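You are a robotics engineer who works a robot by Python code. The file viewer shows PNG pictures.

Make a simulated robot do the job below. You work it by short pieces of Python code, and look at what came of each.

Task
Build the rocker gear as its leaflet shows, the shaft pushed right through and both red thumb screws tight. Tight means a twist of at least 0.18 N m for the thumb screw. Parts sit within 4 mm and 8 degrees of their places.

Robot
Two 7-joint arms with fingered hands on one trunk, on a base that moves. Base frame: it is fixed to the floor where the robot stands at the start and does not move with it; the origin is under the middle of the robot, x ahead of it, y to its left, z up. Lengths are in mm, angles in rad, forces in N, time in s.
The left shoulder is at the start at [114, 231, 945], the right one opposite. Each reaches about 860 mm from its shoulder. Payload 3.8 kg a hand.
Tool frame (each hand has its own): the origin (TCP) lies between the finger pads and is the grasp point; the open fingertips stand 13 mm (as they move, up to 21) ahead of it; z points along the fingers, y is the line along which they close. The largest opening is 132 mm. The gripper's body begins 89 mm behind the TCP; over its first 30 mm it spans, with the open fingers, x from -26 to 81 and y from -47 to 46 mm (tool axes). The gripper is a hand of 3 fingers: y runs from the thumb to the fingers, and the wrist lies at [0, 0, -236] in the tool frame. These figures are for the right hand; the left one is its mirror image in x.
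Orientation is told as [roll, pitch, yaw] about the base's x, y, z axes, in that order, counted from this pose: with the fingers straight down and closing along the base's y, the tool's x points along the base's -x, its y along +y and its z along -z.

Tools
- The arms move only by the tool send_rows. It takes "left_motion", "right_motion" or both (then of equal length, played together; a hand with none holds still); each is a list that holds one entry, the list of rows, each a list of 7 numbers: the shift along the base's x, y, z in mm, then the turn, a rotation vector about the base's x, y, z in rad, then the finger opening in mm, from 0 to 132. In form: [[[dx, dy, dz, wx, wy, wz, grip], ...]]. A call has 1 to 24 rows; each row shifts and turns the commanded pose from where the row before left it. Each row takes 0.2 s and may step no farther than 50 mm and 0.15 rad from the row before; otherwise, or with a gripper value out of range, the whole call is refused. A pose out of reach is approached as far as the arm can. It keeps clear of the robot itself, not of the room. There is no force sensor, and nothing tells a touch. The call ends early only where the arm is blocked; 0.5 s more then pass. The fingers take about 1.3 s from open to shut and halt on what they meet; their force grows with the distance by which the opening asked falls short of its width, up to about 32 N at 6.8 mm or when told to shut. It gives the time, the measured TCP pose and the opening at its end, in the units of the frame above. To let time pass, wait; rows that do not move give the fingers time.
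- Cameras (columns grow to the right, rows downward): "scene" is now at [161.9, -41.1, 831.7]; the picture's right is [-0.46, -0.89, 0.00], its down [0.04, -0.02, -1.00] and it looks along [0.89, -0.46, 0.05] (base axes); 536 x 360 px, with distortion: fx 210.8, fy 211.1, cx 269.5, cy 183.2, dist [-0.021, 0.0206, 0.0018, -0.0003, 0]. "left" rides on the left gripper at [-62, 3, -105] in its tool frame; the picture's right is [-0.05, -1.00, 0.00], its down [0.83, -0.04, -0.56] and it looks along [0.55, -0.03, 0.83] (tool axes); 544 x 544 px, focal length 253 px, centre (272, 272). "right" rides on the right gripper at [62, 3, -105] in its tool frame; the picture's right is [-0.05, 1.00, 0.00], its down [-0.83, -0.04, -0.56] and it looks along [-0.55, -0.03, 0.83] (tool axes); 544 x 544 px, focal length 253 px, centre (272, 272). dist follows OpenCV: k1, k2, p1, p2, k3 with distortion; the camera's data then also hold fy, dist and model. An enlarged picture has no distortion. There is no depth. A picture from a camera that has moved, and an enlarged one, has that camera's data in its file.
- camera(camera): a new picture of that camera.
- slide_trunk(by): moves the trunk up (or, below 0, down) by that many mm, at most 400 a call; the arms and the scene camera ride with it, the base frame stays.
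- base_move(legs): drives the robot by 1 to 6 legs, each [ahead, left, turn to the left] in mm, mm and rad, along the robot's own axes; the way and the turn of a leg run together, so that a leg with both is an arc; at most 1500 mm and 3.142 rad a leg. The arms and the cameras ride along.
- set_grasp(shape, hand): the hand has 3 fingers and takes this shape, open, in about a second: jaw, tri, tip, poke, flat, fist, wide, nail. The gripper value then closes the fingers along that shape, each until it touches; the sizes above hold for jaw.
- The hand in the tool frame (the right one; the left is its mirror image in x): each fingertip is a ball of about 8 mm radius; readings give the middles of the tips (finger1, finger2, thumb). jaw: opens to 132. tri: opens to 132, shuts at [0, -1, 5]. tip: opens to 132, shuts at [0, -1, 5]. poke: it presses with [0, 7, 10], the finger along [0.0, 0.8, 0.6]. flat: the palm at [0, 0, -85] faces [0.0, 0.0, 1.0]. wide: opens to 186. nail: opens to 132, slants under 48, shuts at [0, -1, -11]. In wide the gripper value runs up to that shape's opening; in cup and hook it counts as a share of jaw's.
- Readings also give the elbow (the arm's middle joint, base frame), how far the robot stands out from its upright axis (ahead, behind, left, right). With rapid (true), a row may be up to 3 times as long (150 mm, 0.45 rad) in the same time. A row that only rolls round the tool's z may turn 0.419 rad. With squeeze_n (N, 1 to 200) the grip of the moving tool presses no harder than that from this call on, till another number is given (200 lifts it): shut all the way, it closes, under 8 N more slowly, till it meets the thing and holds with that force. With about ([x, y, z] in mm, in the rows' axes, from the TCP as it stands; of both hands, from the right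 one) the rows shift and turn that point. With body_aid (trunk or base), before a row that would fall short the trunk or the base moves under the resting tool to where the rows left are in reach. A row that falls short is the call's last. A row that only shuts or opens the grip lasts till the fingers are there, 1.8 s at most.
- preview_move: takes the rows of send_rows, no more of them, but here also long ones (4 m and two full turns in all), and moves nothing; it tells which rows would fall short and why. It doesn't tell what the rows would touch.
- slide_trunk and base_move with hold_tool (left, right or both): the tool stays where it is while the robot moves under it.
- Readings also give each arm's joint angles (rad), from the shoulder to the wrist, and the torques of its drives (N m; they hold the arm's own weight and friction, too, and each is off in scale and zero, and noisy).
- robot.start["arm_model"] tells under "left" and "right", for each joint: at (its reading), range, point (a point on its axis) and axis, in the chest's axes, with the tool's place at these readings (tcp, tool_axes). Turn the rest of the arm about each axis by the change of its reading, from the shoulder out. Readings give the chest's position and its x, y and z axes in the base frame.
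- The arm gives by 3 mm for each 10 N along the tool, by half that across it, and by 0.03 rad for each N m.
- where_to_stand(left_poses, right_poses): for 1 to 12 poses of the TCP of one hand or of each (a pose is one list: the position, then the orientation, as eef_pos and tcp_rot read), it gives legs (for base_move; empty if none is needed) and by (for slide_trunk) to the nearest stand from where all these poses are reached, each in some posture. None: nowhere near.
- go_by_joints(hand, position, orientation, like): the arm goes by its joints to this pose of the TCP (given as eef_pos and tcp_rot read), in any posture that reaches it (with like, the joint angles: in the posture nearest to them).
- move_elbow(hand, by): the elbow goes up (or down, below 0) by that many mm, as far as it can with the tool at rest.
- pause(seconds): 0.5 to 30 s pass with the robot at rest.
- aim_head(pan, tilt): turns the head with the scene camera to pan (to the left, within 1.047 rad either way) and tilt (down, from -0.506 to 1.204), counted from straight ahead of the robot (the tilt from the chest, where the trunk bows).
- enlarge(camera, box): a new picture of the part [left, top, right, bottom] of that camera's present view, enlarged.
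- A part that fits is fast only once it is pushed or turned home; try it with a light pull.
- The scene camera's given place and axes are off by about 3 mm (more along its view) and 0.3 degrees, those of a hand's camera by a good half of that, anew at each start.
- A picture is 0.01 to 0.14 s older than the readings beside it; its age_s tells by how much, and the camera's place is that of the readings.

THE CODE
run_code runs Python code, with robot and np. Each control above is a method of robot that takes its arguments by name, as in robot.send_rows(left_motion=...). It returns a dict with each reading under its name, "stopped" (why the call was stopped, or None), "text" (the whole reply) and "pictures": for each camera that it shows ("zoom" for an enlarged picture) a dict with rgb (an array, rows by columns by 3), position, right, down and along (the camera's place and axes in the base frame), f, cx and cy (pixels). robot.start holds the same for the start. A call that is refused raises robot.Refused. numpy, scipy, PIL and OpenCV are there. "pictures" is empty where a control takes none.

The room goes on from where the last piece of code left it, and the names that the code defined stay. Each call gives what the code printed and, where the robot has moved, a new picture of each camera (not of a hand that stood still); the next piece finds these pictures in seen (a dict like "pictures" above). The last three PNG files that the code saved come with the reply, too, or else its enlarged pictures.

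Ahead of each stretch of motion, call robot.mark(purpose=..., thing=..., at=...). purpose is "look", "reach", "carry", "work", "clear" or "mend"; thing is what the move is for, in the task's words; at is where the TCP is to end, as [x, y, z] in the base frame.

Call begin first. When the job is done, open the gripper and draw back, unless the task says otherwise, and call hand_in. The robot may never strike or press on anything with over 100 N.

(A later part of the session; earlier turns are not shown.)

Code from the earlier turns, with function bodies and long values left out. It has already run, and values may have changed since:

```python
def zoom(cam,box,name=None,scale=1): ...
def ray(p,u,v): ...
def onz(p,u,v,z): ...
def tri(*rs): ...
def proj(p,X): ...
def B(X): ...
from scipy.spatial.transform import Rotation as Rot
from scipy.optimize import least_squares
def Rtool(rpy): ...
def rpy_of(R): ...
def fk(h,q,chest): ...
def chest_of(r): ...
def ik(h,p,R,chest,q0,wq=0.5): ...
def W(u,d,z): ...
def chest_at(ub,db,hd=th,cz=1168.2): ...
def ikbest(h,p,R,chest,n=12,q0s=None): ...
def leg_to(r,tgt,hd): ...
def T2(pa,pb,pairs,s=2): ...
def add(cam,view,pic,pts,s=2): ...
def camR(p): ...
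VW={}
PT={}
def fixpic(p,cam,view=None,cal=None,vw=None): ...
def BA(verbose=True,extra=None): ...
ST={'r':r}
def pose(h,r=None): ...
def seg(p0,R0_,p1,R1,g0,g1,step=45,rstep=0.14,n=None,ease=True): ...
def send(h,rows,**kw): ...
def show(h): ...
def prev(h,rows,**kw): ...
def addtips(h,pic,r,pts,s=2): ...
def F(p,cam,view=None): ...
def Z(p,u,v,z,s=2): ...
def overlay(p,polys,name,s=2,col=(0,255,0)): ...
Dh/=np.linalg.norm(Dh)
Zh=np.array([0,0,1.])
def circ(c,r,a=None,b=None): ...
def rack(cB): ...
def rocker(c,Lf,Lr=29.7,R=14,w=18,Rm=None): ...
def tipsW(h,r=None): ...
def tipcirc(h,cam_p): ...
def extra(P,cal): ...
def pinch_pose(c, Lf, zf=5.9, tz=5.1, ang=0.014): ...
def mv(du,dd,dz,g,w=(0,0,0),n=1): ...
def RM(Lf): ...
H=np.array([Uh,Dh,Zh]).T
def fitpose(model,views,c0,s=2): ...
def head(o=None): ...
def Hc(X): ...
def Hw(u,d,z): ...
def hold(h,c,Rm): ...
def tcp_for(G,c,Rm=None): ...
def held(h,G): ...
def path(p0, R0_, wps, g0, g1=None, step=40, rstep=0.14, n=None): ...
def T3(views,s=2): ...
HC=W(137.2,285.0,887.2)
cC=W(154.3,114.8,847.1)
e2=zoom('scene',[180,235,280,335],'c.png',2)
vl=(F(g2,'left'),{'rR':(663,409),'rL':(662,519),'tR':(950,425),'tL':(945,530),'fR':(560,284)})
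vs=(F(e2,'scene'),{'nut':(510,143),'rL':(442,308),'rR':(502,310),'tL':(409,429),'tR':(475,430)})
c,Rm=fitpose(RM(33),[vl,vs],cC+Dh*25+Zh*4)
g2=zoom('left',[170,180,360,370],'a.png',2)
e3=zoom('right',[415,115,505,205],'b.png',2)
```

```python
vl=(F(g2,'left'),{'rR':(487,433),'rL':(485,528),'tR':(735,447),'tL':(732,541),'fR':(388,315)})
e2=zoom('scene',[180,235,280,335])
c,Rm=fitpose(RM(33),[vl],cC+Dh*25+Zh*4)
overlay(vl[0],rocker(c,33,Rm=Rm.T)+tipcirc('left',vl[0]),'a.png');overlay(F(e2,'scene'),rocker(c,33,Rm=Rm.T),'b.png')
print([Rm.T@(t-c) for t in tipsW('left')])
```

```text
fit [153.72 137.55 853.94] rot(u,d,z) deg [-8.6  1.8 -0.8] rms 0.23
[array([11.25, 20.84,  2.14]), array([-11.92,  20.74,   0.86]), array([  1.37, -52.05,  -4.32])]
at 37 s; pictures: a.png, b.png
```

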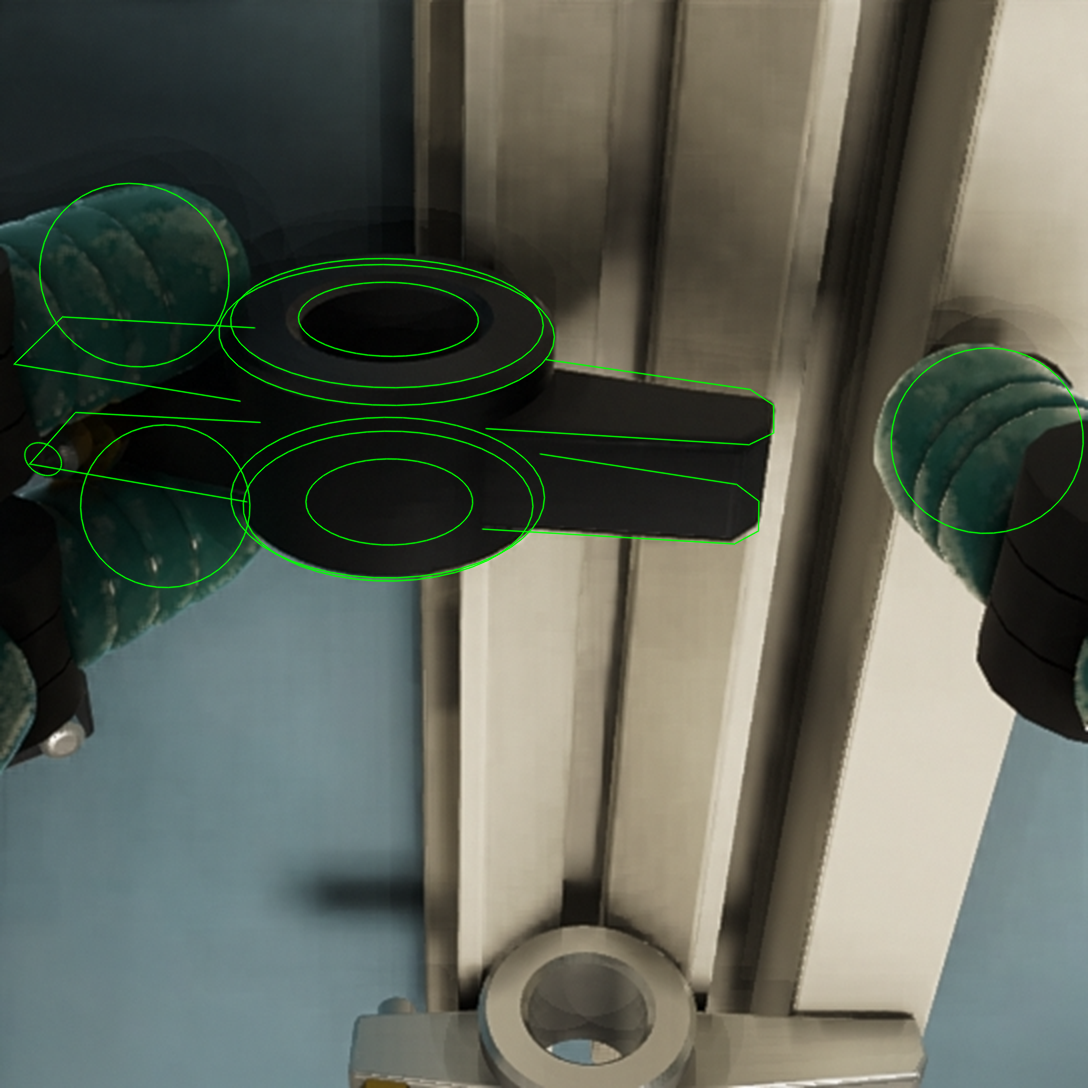

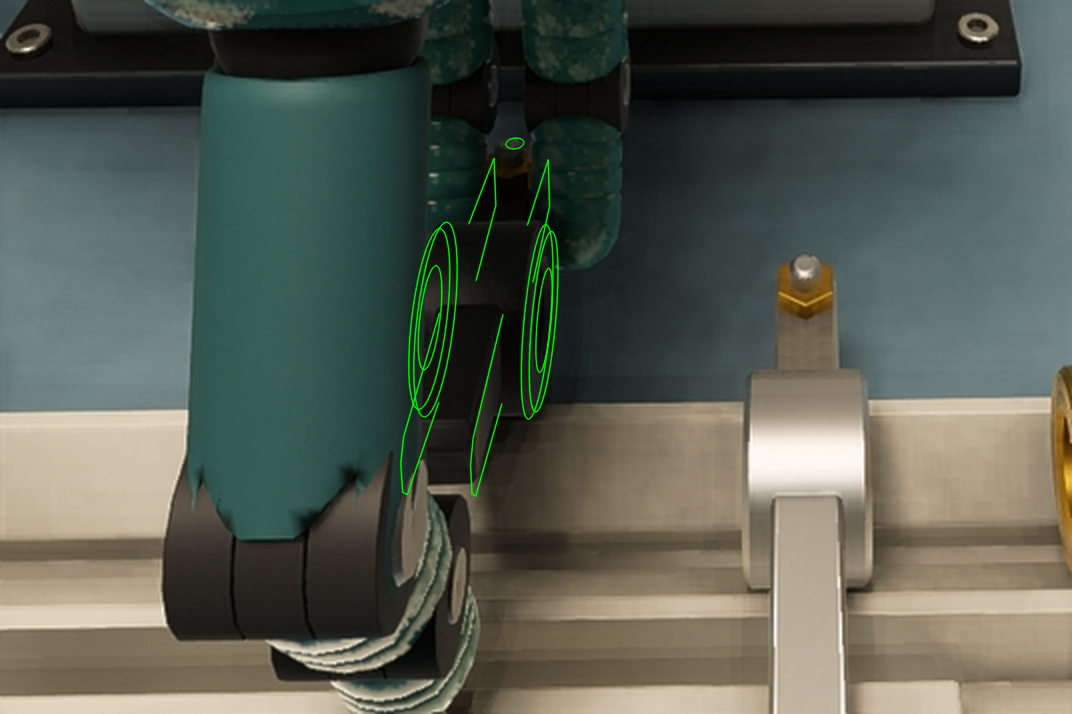

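```python
r=send('left',mv(0,-2,3,54)+mv(0.2,-7,1,54)+mv(0.2,-7,0,54)+mv(0.2,-6.5,0,54)+mv(0,0,0,54,n=3))
print('tips',[B(t).round(1) for t in tipsW('left')])
g2=zoom('left',[170,180,360,370],'a.png',2)
e3=zoom('right',[415,105,505,195],'b.png',2)
```

```text
t 39.0 stop None | left B [154.8  99.2 863. ] rot [-0.04, 0.003, -1.757] w 53.6 tips [[-12.2, 33.9, 4.6], [12.3, 34.5, 5.5], [-0.7, -37.2, 4.1]] q [1.745, 0.756, -1.646, 2.129, -1.637, 1.216, -1.395] tau [13.02, 3.59, 6.53, -0.27, -0.09, 0.02, -0.15]
tips [array([166.6, 133. , 857. ]), array([142.1, 133.3, 856.2]), array([155.9,  61.9, 860.4])]
at 39 s; pictures: scene, left, a.png, b.png
```

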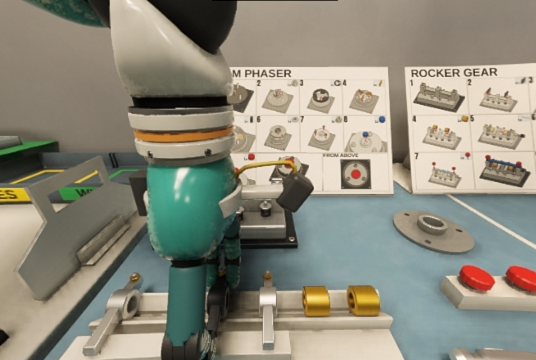

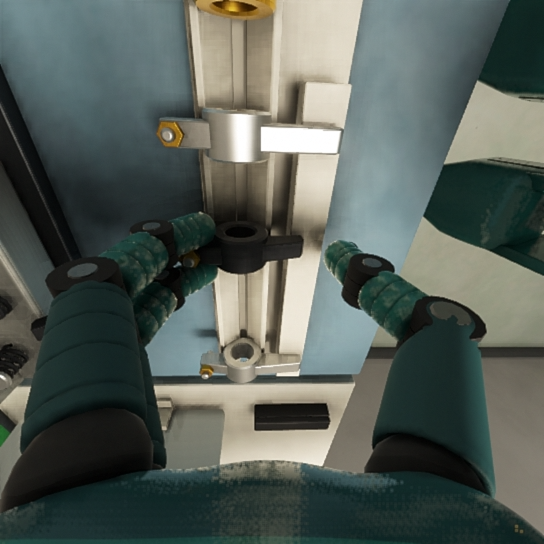

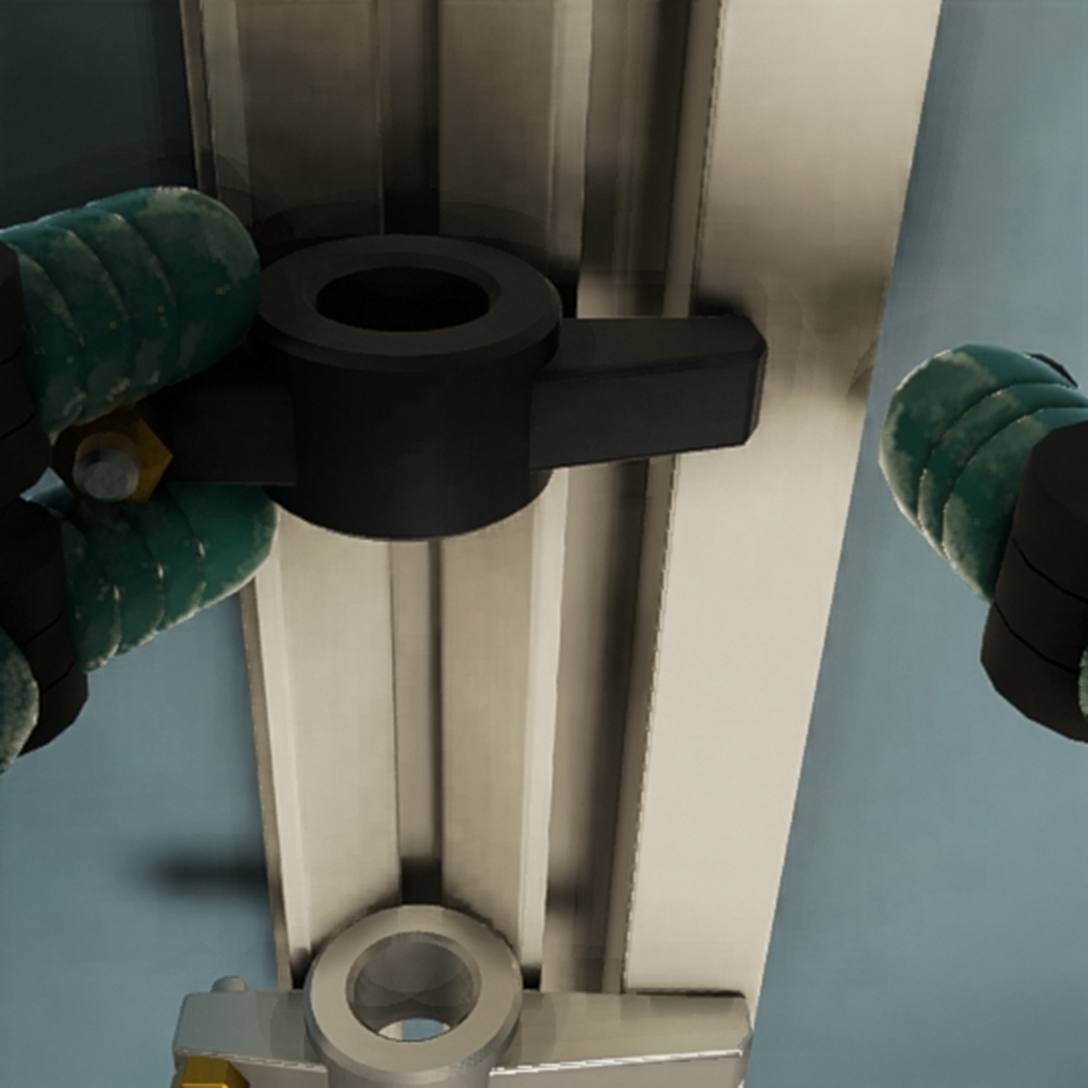

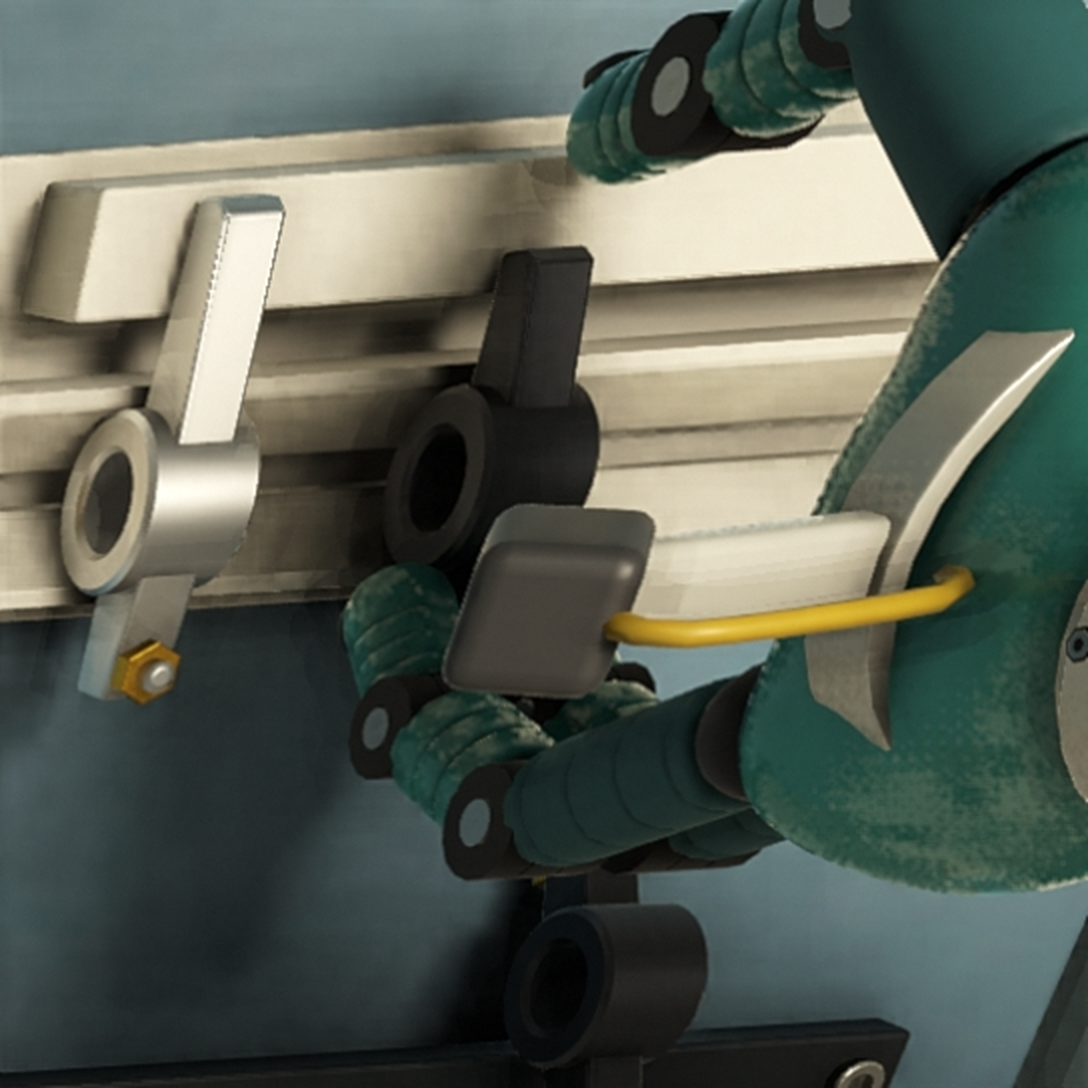

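```python
r=send('left',mv(-0.1,6,0,54)+mv(-0.2,6.5,-0.6,51)+mv(-0.2,5.8,-0.8,48)+mv(0,0,0,48))
print('tips',[B(t).round(1) for t in tipsW('left')])
g2=zoom('left',[170,180,360,370],'a.png',2)
e3=zoom('right',[415,105,505,195],'b.png',2)
```

```text
t 40.3 stop None | left B [153.  117.9 862.4] rot [-0.039, 0.003, -1.757] w 48.5 tips [[-12.1, 33.4, 5.9], [12.0, 33.6, 5.5], [-0.3, -33.7, 3.3]] q [1.742, 0.759, -1.639, 2.072, -1.616, 1.218, -1.459] tau [12.95, 3.1, 5.93, -0.08, -0.21, 0.02, -0.12]
tips [array([164.7, 151.2, 855.2]), array([140.6, 151.1, 855.6]), array([153.7,  84.1, 860.4])]
at 40 s; pictures: scene, left, a.png, b.png
```

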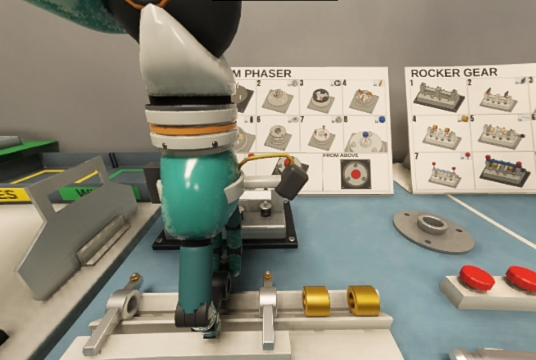

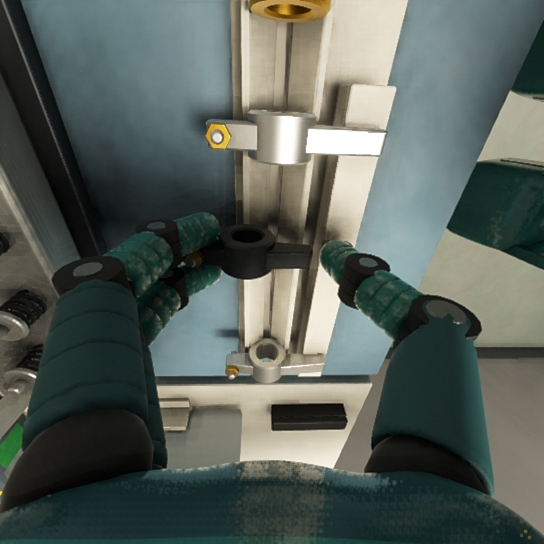

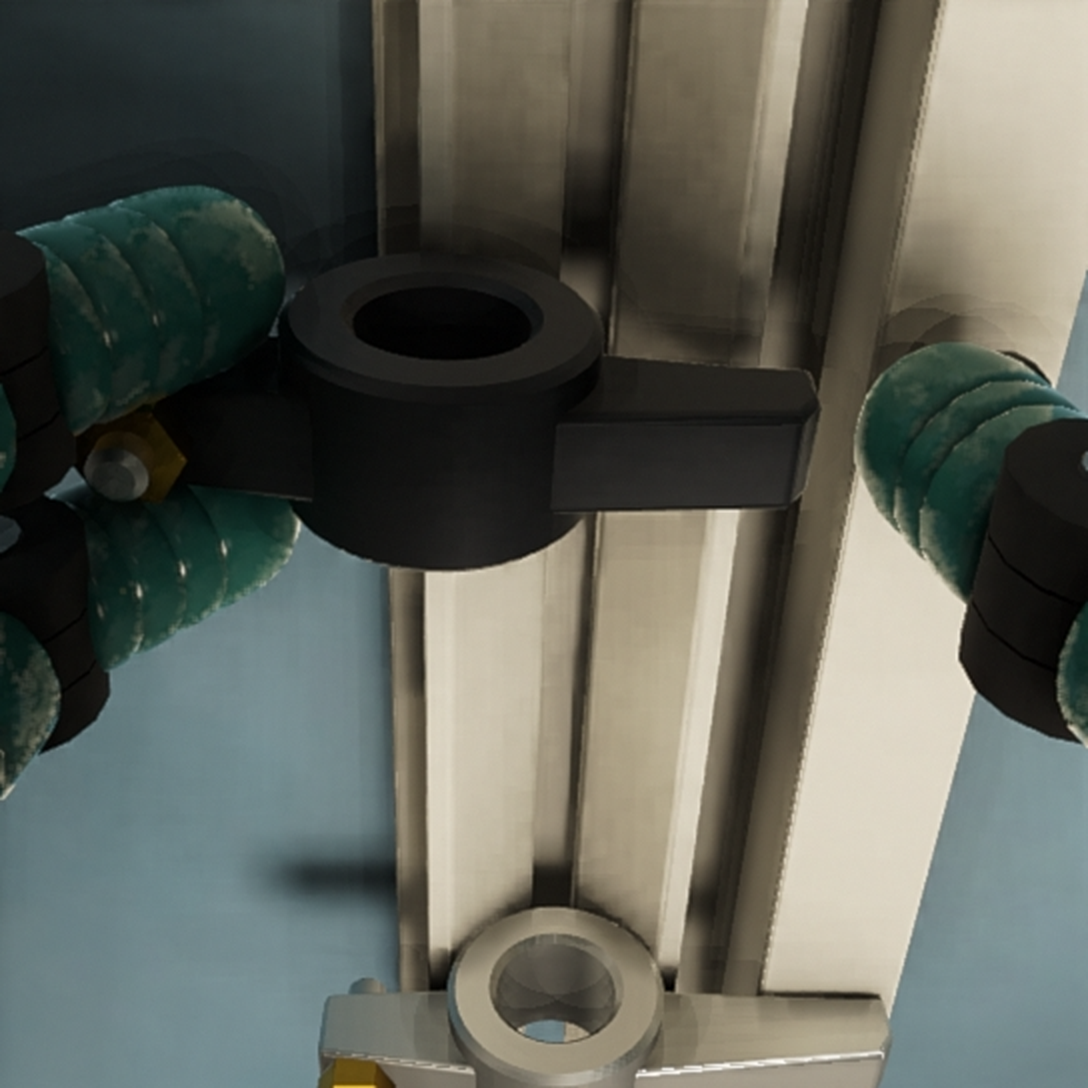

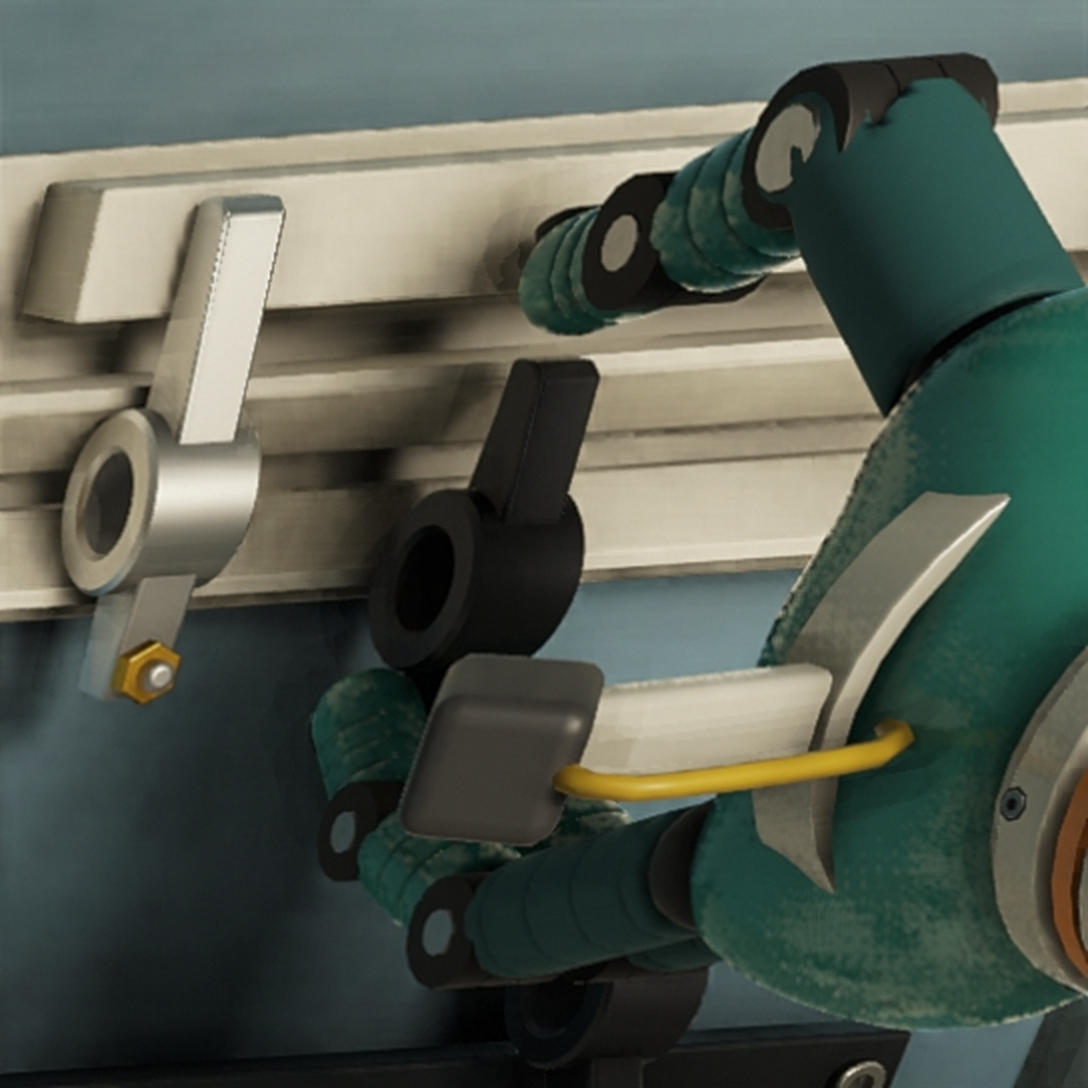

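```python
vl=(F(g2,'left'),{'nut':(116,476),'rR':(556,423),'rL':(552,513),'tR':(797,422),'tL':(790,508),'bR':(310,405),'bL':(311,499),'fR':(442,313)})
c,Rm=fitpose(RM(33),[vl],cC+Dh*15+Zh*8)
overlay(vl[0],rocker(c,33,Rm=Rm.T)+tipcirc('left',vl[0]),'a.png');f=F(e3,'right','r0');overlay(f,rocker(c,33,Rm=Rm.T)+tipcirc('left',f),'b.png')
print([Rm.T@(t-c) for t in tipsW('left')])
```

```text
fit [152.74 129.32 855.84] rot(u,d,z) deg [-2.   1.  -0.3] rms 0.17
[array([12.09, 21.79,  0.32]), array([-12.02,  21.87,   0.36]), array([  0.6 , -45.36,   2.97])]
at 40 s; pictures: a.png, b.png
```

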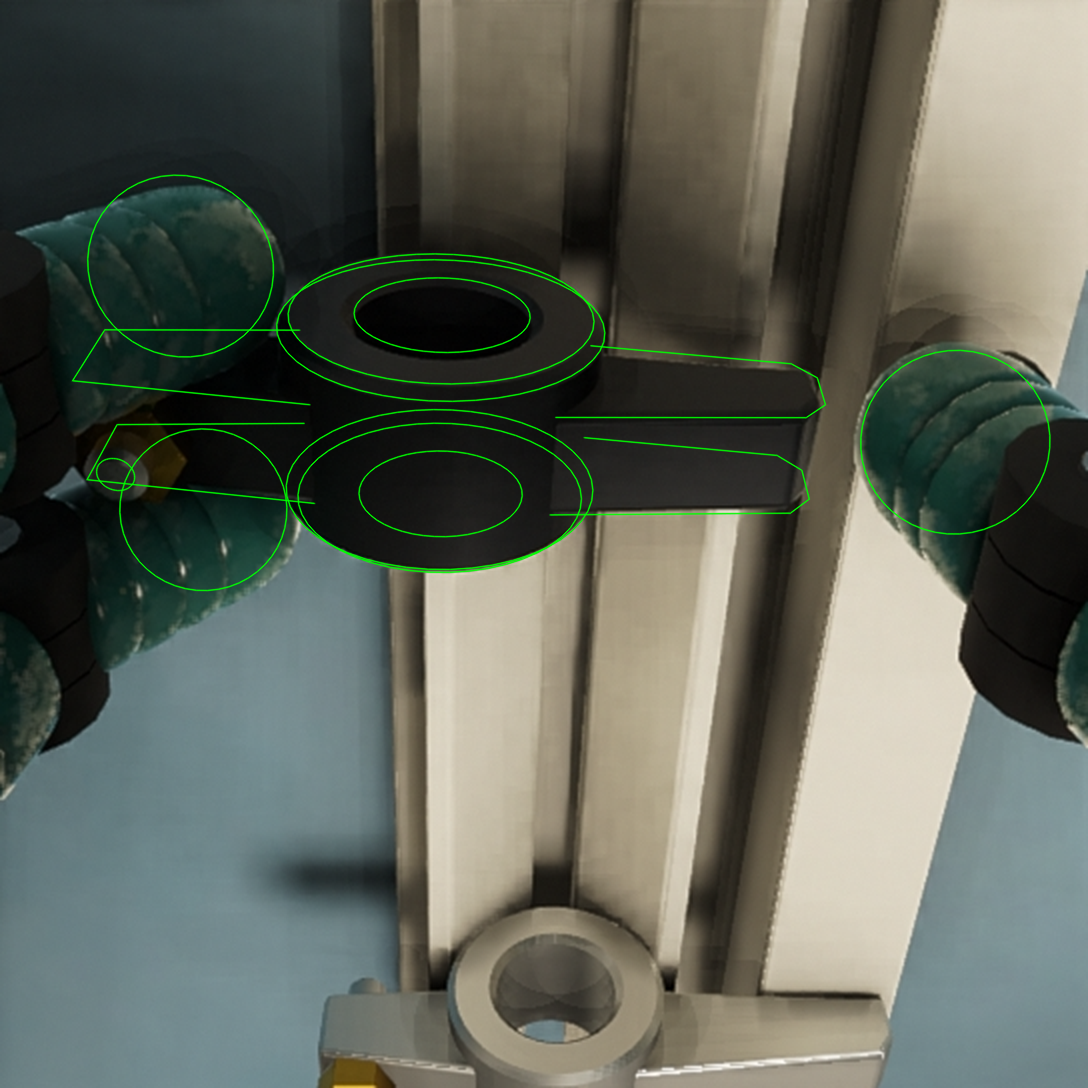

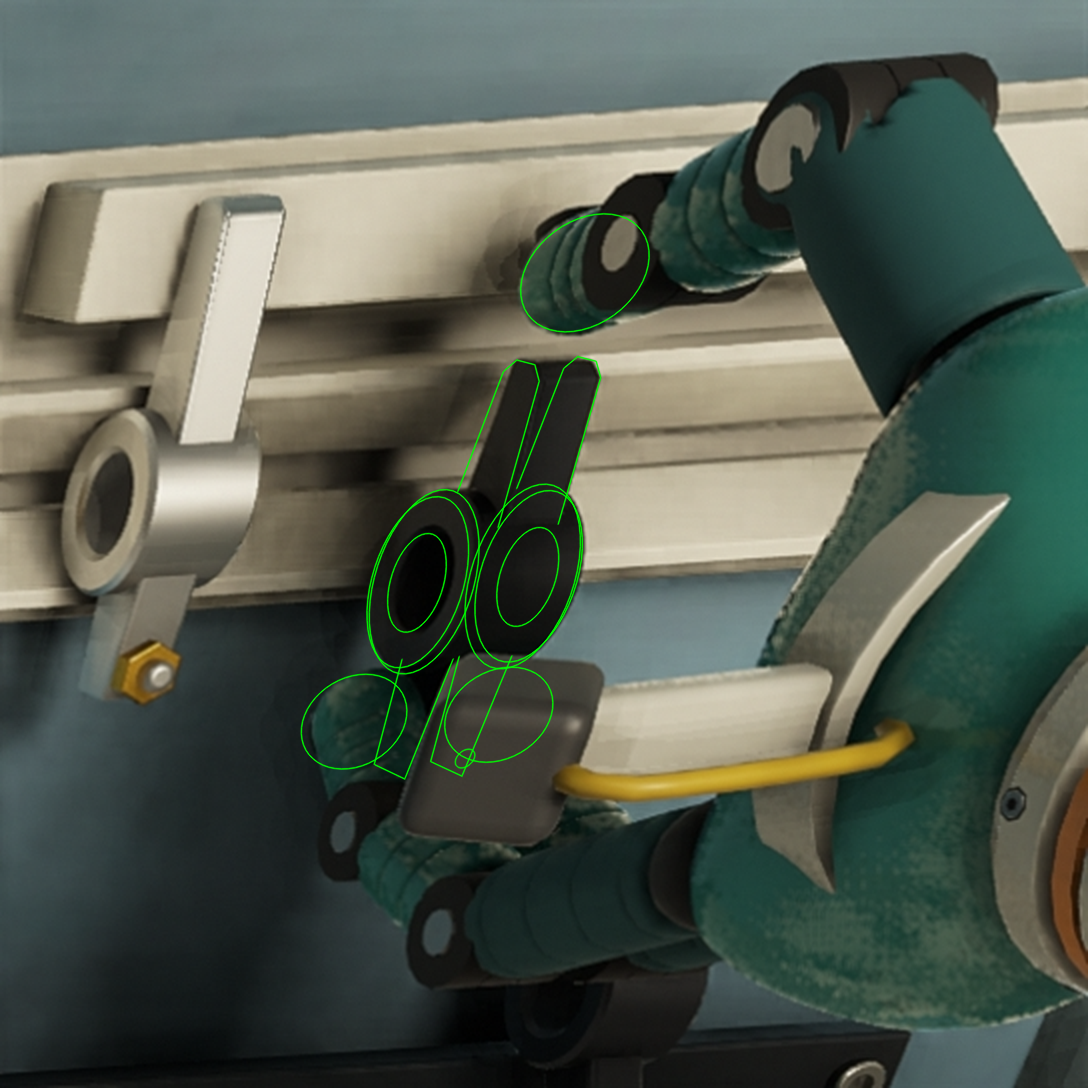

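```python
r=send('left',mv(0,1.0,-1.0,48)+mv(0,0.8,0,43)+mv(0,0,0,34),squeeze_n=10)
print('tips',[B(t).round(1) for t in tipsW('left')])
g2=zoom('left',[170,180,360,370],'a.png',2)
robot.mark(purpose='carry',thing='second dark rocker',at=[float(v) for v in Hw(-53,-10,9)])
r=send('left',mv(0,0,6,34)+mv(0,0,6,34)+mv(0,0,0,34,n=4))
print('tips',[B(t).round(1) for t in tipsW('left')])
g3=zoom('left',[170,180,360,370],'b.png',2)
```

```text
t 41.5 stop None | left B [153.3 119.  860.9] rot [-0.039, 0.003, -1.757] w 42.5 tips [[-11.8, 28.5, 4.7], [12.1, 29.4, 5.3], [0.5, -28.9, 4.5]] q [1.738, 0.757, -1.641, 2.066, -1.62, 1.216, -1.463] tau [13.54, 3.56, 6.31, 0.06, 0.04, 0.05, -0.1]
tips [array([164.7, 147.4, 855.1]), array([140.8, 148. , 854.5]), array([153.1,  89.9, 857.5])]
t 42.8 stop None | left B [155.8 118.9 872.7] rot [-0.04, 0.003, -1.757] w 41.7 tips [[-11.8, 28.5, 4.7], [12.1, 29.4, 5.3], [0.5, -28.9, 4.5]] q [1.772, 0.768, -1.635, 2.075, -1.585, 1.22, -1.466] tau [12.79, 3.04, 6.9, -0.76, -0.08, 0.02, -0.14]
tips [array([167.2, 147.3, 866.8]), array([143.3, 147.9, 866.3]), array([155.6,  89.8, 869.4])]
at 43 s; pictures: scene, left, a.png, b.png
```

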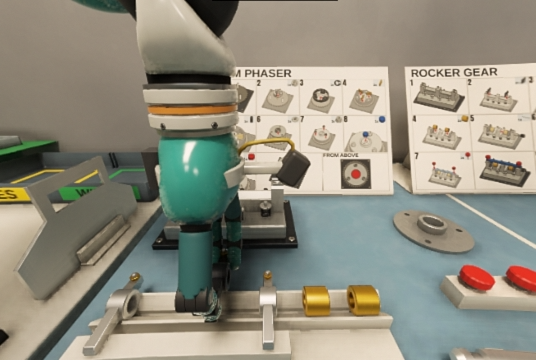

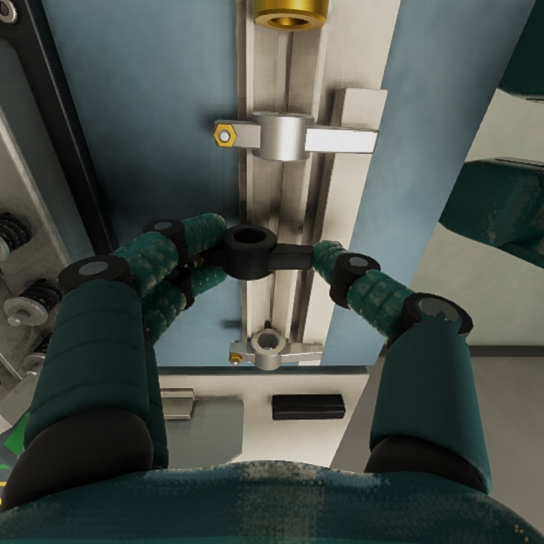

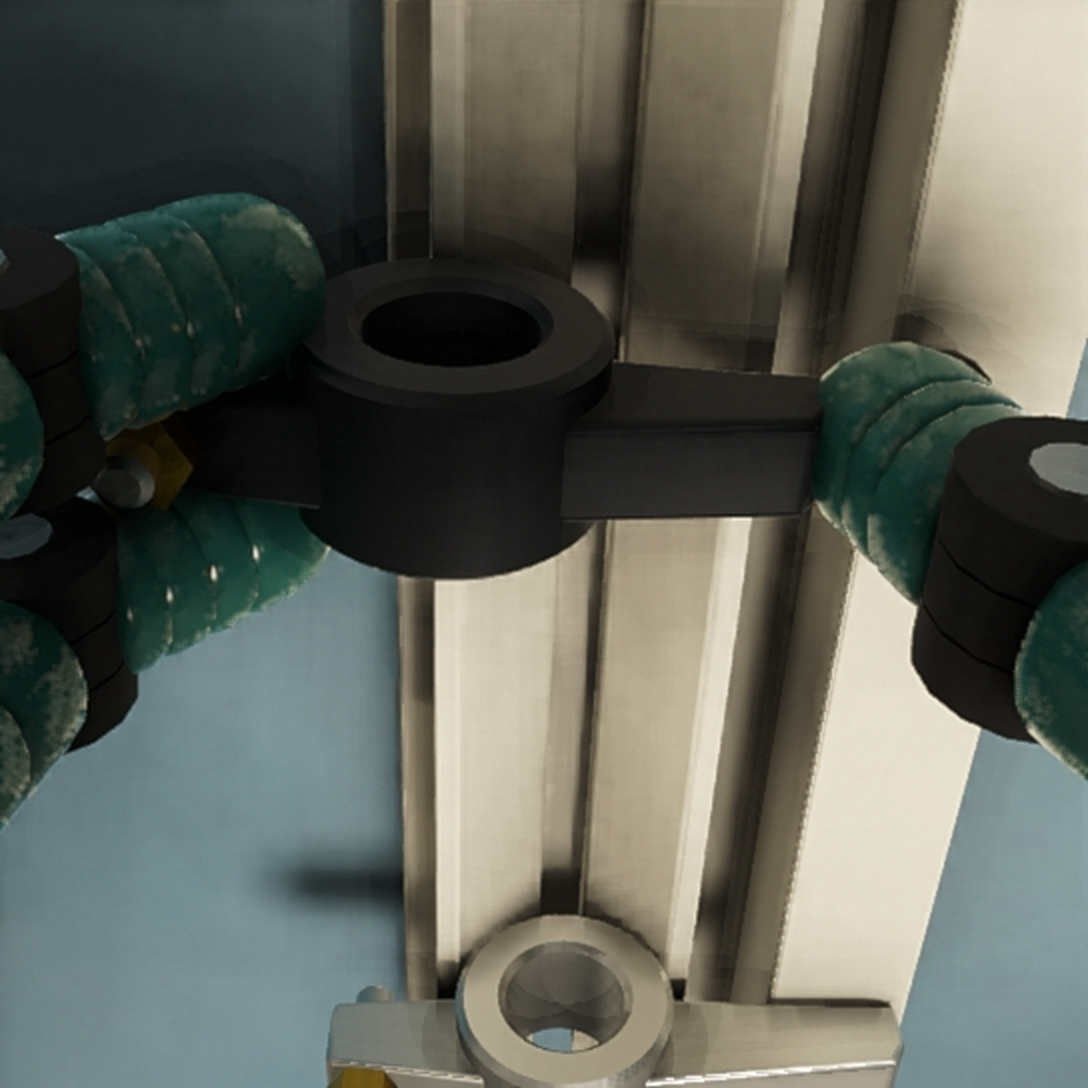

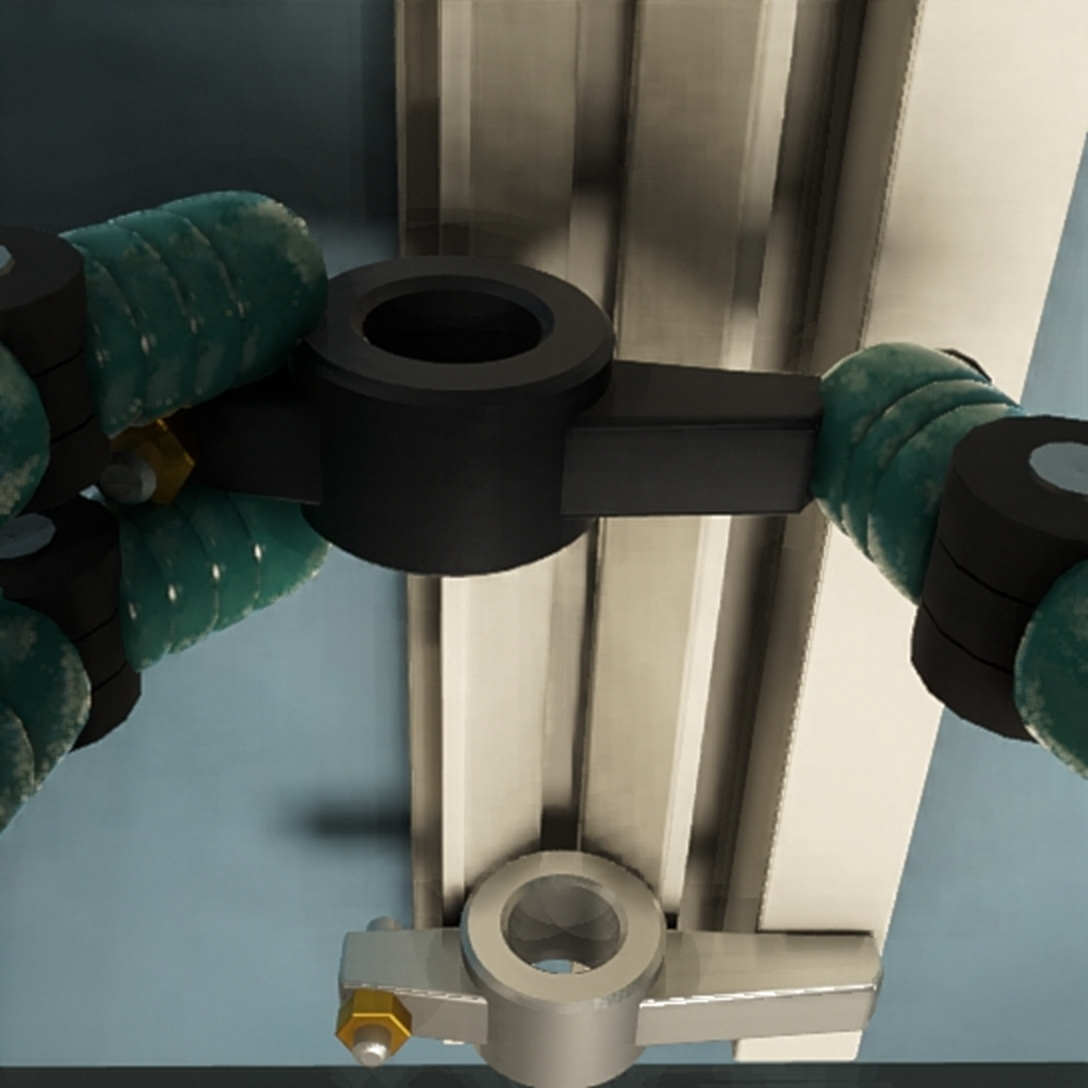

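```python
vl=(F(g3,'left'),{'nut':(125,481),'rR':(566,431),'rL':(562,517),'tR':(804,428),'tL':(799,513),'bR':(318,413),'bL':(320,504),'fR':(452,318)})
c,Rm=fitpose(RM(33),[vl],cC+Dh*15+Zh*20)
print([Rm.T@(t-c) for t in tipsW('left')])
G=hold('left',c,Rm)
p0,Ra=pose('left')
rows=path(p0,Ra,[tcp_for(G,W(140,160,915)),tcp_for(G,Hw(-52,-30,38)),tcp_for(G,Hw(-59,5,36)),tcp_for(G,Hw(-59.5,6.5,19))],34,step=32)
r=send('left',rows)
c,Rm=held('left',G);print(Hc(c),np.degrees(Rot.from_matrix(H.T@Rm).as_rotvec()))
g4=zoom('left',[170,160,370,360]);gs=zoom('scene',[150,140,260,230])
overlay(F(g4,'left'),head(HC)+rocker(c,33,Rm=Rm.T),'a.png');overlay(F(gs,'scene'),head(HC)+rocker(c,33,Rm=Rm.T),'b.png')
```

```text
fit [152.77 129.84 866.03] rot(u,d,z) deg [-2.2 -0.2 -0.4] rms 0.19
[array([14.52, 17.34,  1.44]), array([-9.39, 18.06,  0.97]), array([  2.65, -40.15,   1.76])]
t 45.1 stop None | left B [ 79.2 280.7 913.4] rot [0.002, 0.003, -1.748] w 41.6 tips [[-11.8, 28.5, 4.7], [12.1, 29.4, 5.3], [0.5, -28.9, 4.5]] q [1.772, 0.888, -1.576, 1.614, -1.431, 1.309, -2.049] tau [15.54, 4.11, 7.2, -1.27, -0.21, -0.01, -0.09]
[-60.98   7.59  19.99] [ 0.17 -0.15  0.11]
at 45 s; pictures: scene, left, a.png, b.png
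```

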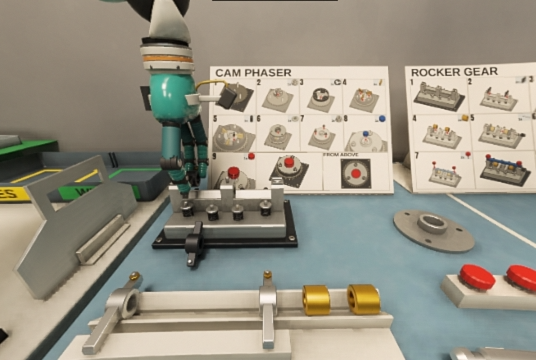

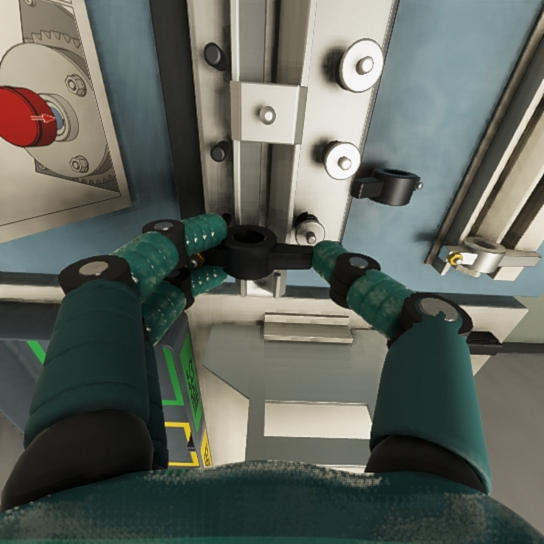

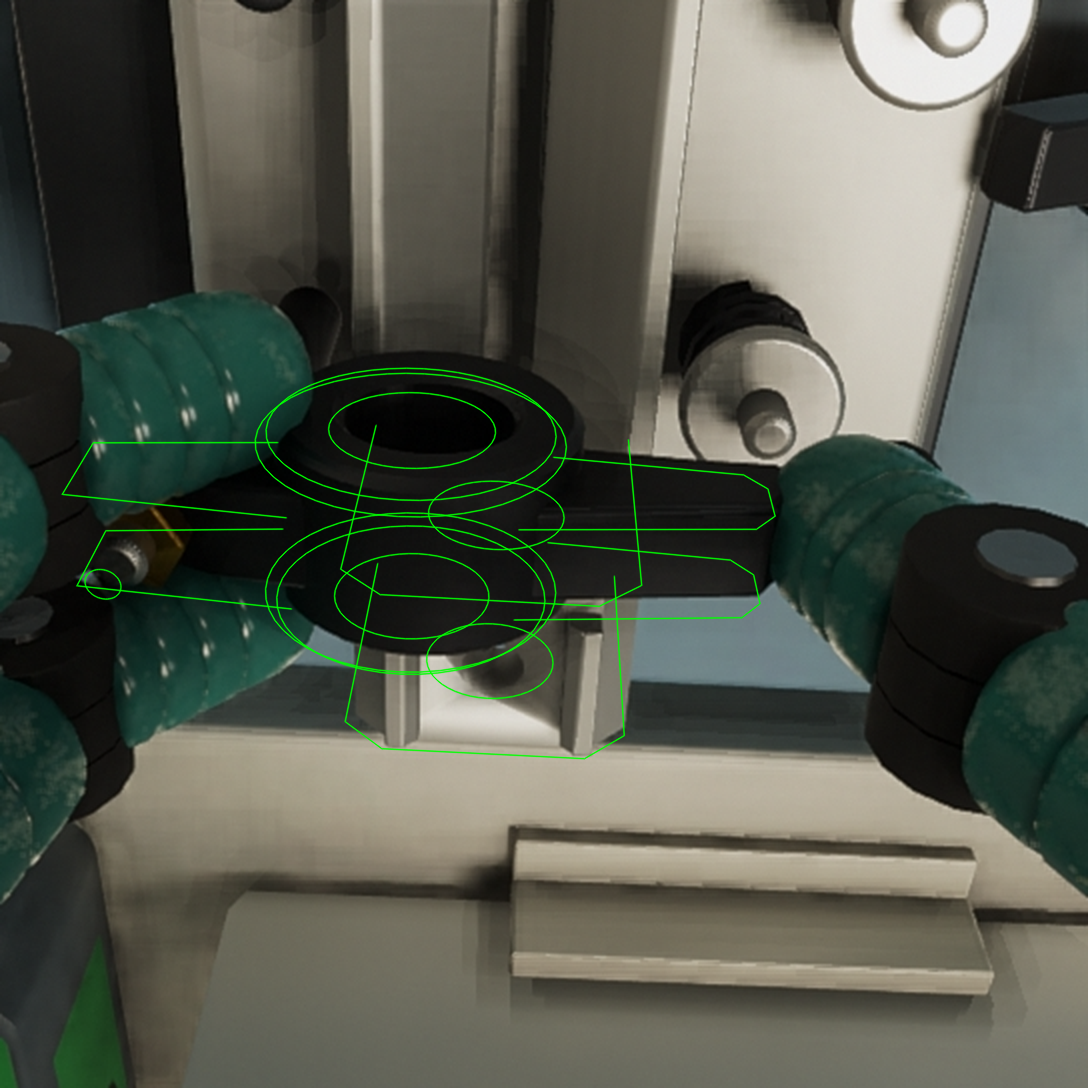

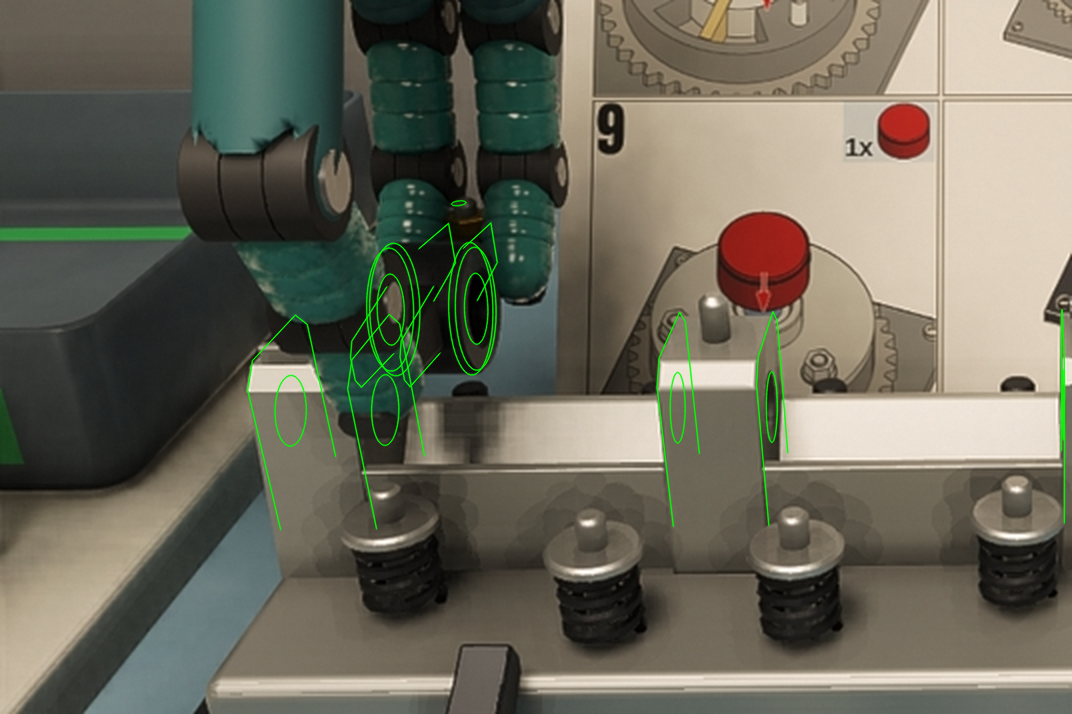

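```python
# camera-in-tool from readings and their pictures
def camT(h,r):
    p,R=pose(h,r);q=r['pictures'][h];return R.T@(np.array(q['position'])-p),R.T@camR(q)
CT={'left':camT('left',r),'right':camT('right',robot.start)}
print(CT['left'][0],camT('left',robot.start)[0])
def tcp_from(h,pic):
    R=camR(pic)@CT[h][1].T;u_,_,vt=np.linalg.svd(R);R=u_@vt
    return np.array(pic['position'])-R@CT[h][0],R
print(B(tcp_from('left',g4)[0]),B(tcp_from('left',g3)[0]))
k2=zoom('left',[195,20,395,220],'a.png',2)
```

```text
Traceback (most recent call last):
  File "code54", line 5, in <module>
    CT={'left':camT('left',r),'right':camT('right',robot.start)}
               ~~~~^^^^^^^^^^
  File "code54", line 4, in camT
    p,R=pose(h,r);q=r['pictures'][h];return R.T@(np.array(q['position'])-p),R.T@camR(q)
                    ~~~~~~~~~~~~~^^^
KeyError: 'left'
at 45 s; pictures: none, as the robot has not moved
```

```python
CT={h:camT(h,robot.start) for h in('left','right')}
print(CT['left'][0],CT['right'][0])
def tcp_from(h,pic):
    R=camR(pic)@CT[h][1].T;u_,_,vt=np.linalg.svd(R);R=u_@vt
    return np.array(pic['position'])-R@CT[h][0],R
print(B(tcp_from('left',g4)[0]),B(tcp_from('left',g3)[0]),B(tcp_from('left',g2)[0]),B(tcp_from('left',seen['left'])[0]))
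k2=zoom('left',[195,20,395,220],'a.png',2)
```

```text
[ -60.8    3.8 -105.8] [  59.99    2.21 -108.46]
[ 79.4  279.56 911.32] [154.18 119.13 870.94] [154.41 118.91 859.07] [ 79.4  279.56 911.32]
at 45 s; pictures: a.png
```

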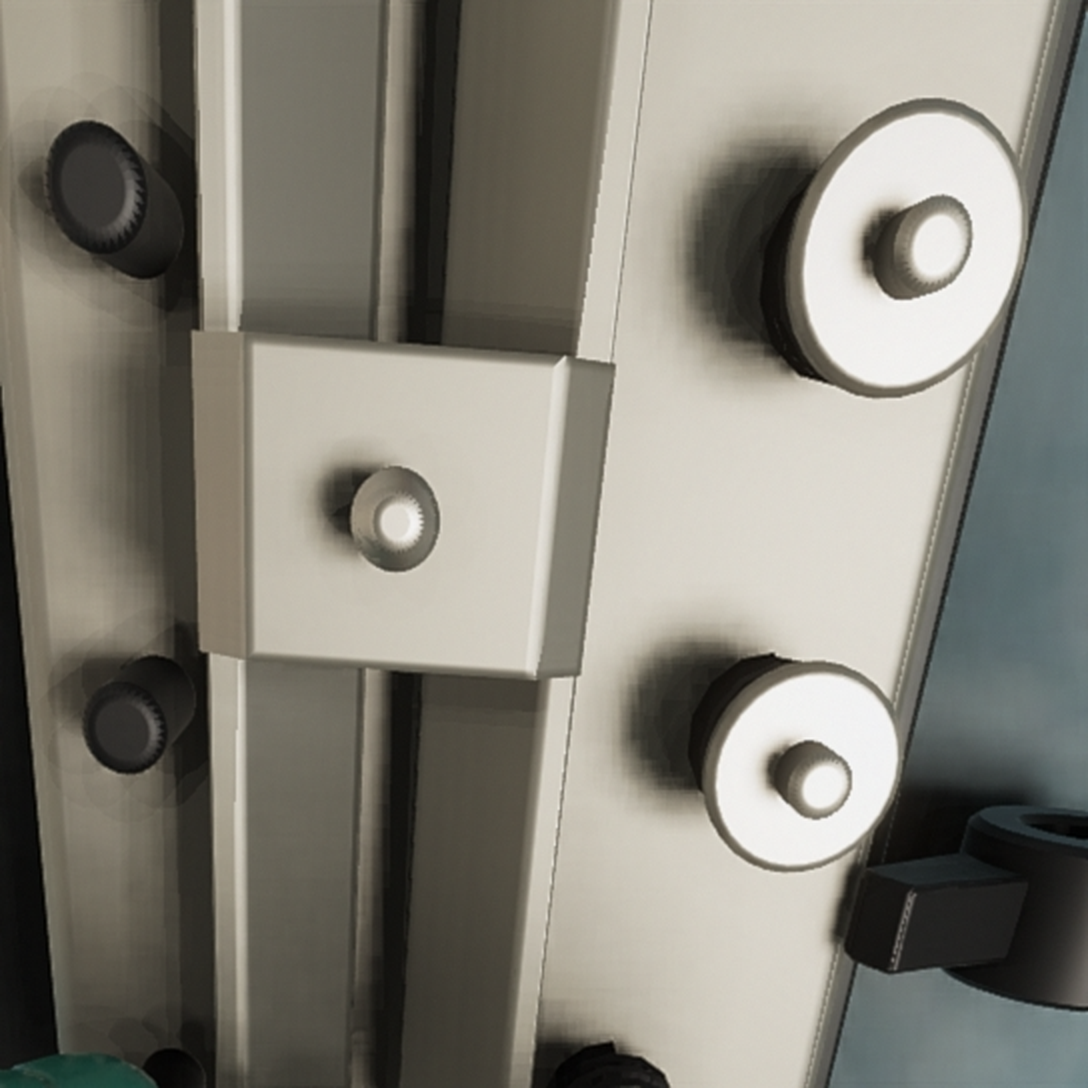

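```python
CT['left']=(np.array([-62.,3,-105]),CT['left'][1]);CT['right']=(np.array([62.,3,-105]),CT['right'][1])
def pose(h,r=None):
    if r is not None: return np.array(r[h+'_eef_pos'],float),Rtool(r[h+'_tcp_rot'])
    return tcp_from(h,robot.camera(camera=h)['pictures'][h])
def tipsW(h,r=None):
    r=r or ST['r'];p,R=pose(h);return [p+R@np.array(t) for t in r[h+'_fingertips']]
def show(h):
    r=ST['r'];p,R=pose(h)
    print('t',r['time'],'stop',r['stopped'],'|',h,'B',B(p).round(1),'H',Hc(p).round(1),'rot',np.round(rpy_of(R),3).tolist(),'w',r[h+'_width'],'tips',r[h+'_fingertips'],'q',r[h+'_joint angles'],'tau',r[h+'_joint torques'])
def locate(cam,views,s=2):
    def f(x):
        res=[]
        for p,pts in views:
            q=fixpic(p,cam,vw=x)
            for k,uv in pts.items(): res.append((proj(q,PT[k])[0]-(np.array(uv)+.5)/s)/p['f']*150/0.2)
        return np.r_[np.concatenate(res),x/np.r_[[.7]*3,[.002]*3]]
    x=least_squares(f,np.zeros(6),loss='soft_l1').x
    print('cam corr H',(H.T@x[:3]).round(2),(x[3:]*1000).round(1),'res',(f(x)[:-6]*0.2).round(1));return x
VW['l5']=locate('left',[(k2,{'pin':(400,521),'V3':(940,239),'V2':(822,786),'P3':(92,184),'pedMfL':(581,674),'pedMfR':(614,364)}),(g4,{'V1':(772,437),'V2':(958,24)})])
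vl=(F(g4,'left','l5'),{'nut':(117,560),'rR':(541,516),'rL':(537,598),'tR':(764,514),'tL':(760,594),'bL':(303,586),'fR':(430,411)})
c,Rm=fitpose(RM(33),[vl],c);print('H',Hc(c))
pg,Rg_=tcp_from('left',g3);vl3=(F(g3,'left'),{'nut':(125,481),'rR':(566,431),'rL':(562,517),'tR':(804,428),'tL':(799,513),'bR':(318,413),'bL':(320,504),'fR':(452,318)})
c3,Rm3=fitpose(RM(33),[vl3],cC+Dh*15+Zh*20);G=(Rg_.T@(c3-pg),Rg_.T@Rm3);print(G[0],'pred H',Hc(held('left',G)[0]))
c,Rm=held('left',G)
overlay(F(g4,'left','l5'),head(HC)+rocker(c,33,Rm=Rm.T),'a.png');overlay(F(gs,'scene'),head(HC)+rocker(c,33,Rm=Rm.T),'b.png')
```

```text
cam corr H [-0.6   0.44  0.32] [-1.  -0.3  0.6] res [-0.7 -0.   0.1 -0.1 -0.  -0.1 -0.1  0.   0.1  0.1  1.5  0.3 -0.1 -0.3
 -0.  -0. ]
fit [ 77.57 290.97 907.59] rot(u,d,z) deg [ 1.7  1.8 -0.9] rms 0.25
H [-59.56   6.65  20.39]
fit [152.77 129.84 866.03] rot(u,d,z) deg [-2.2 -0.2 -0.4] rms 0.19
[ 0.09 10.1   5.31] pred H [-59.23   6.14  19.66]
at 45 s; pictures: a.png, b.png
```

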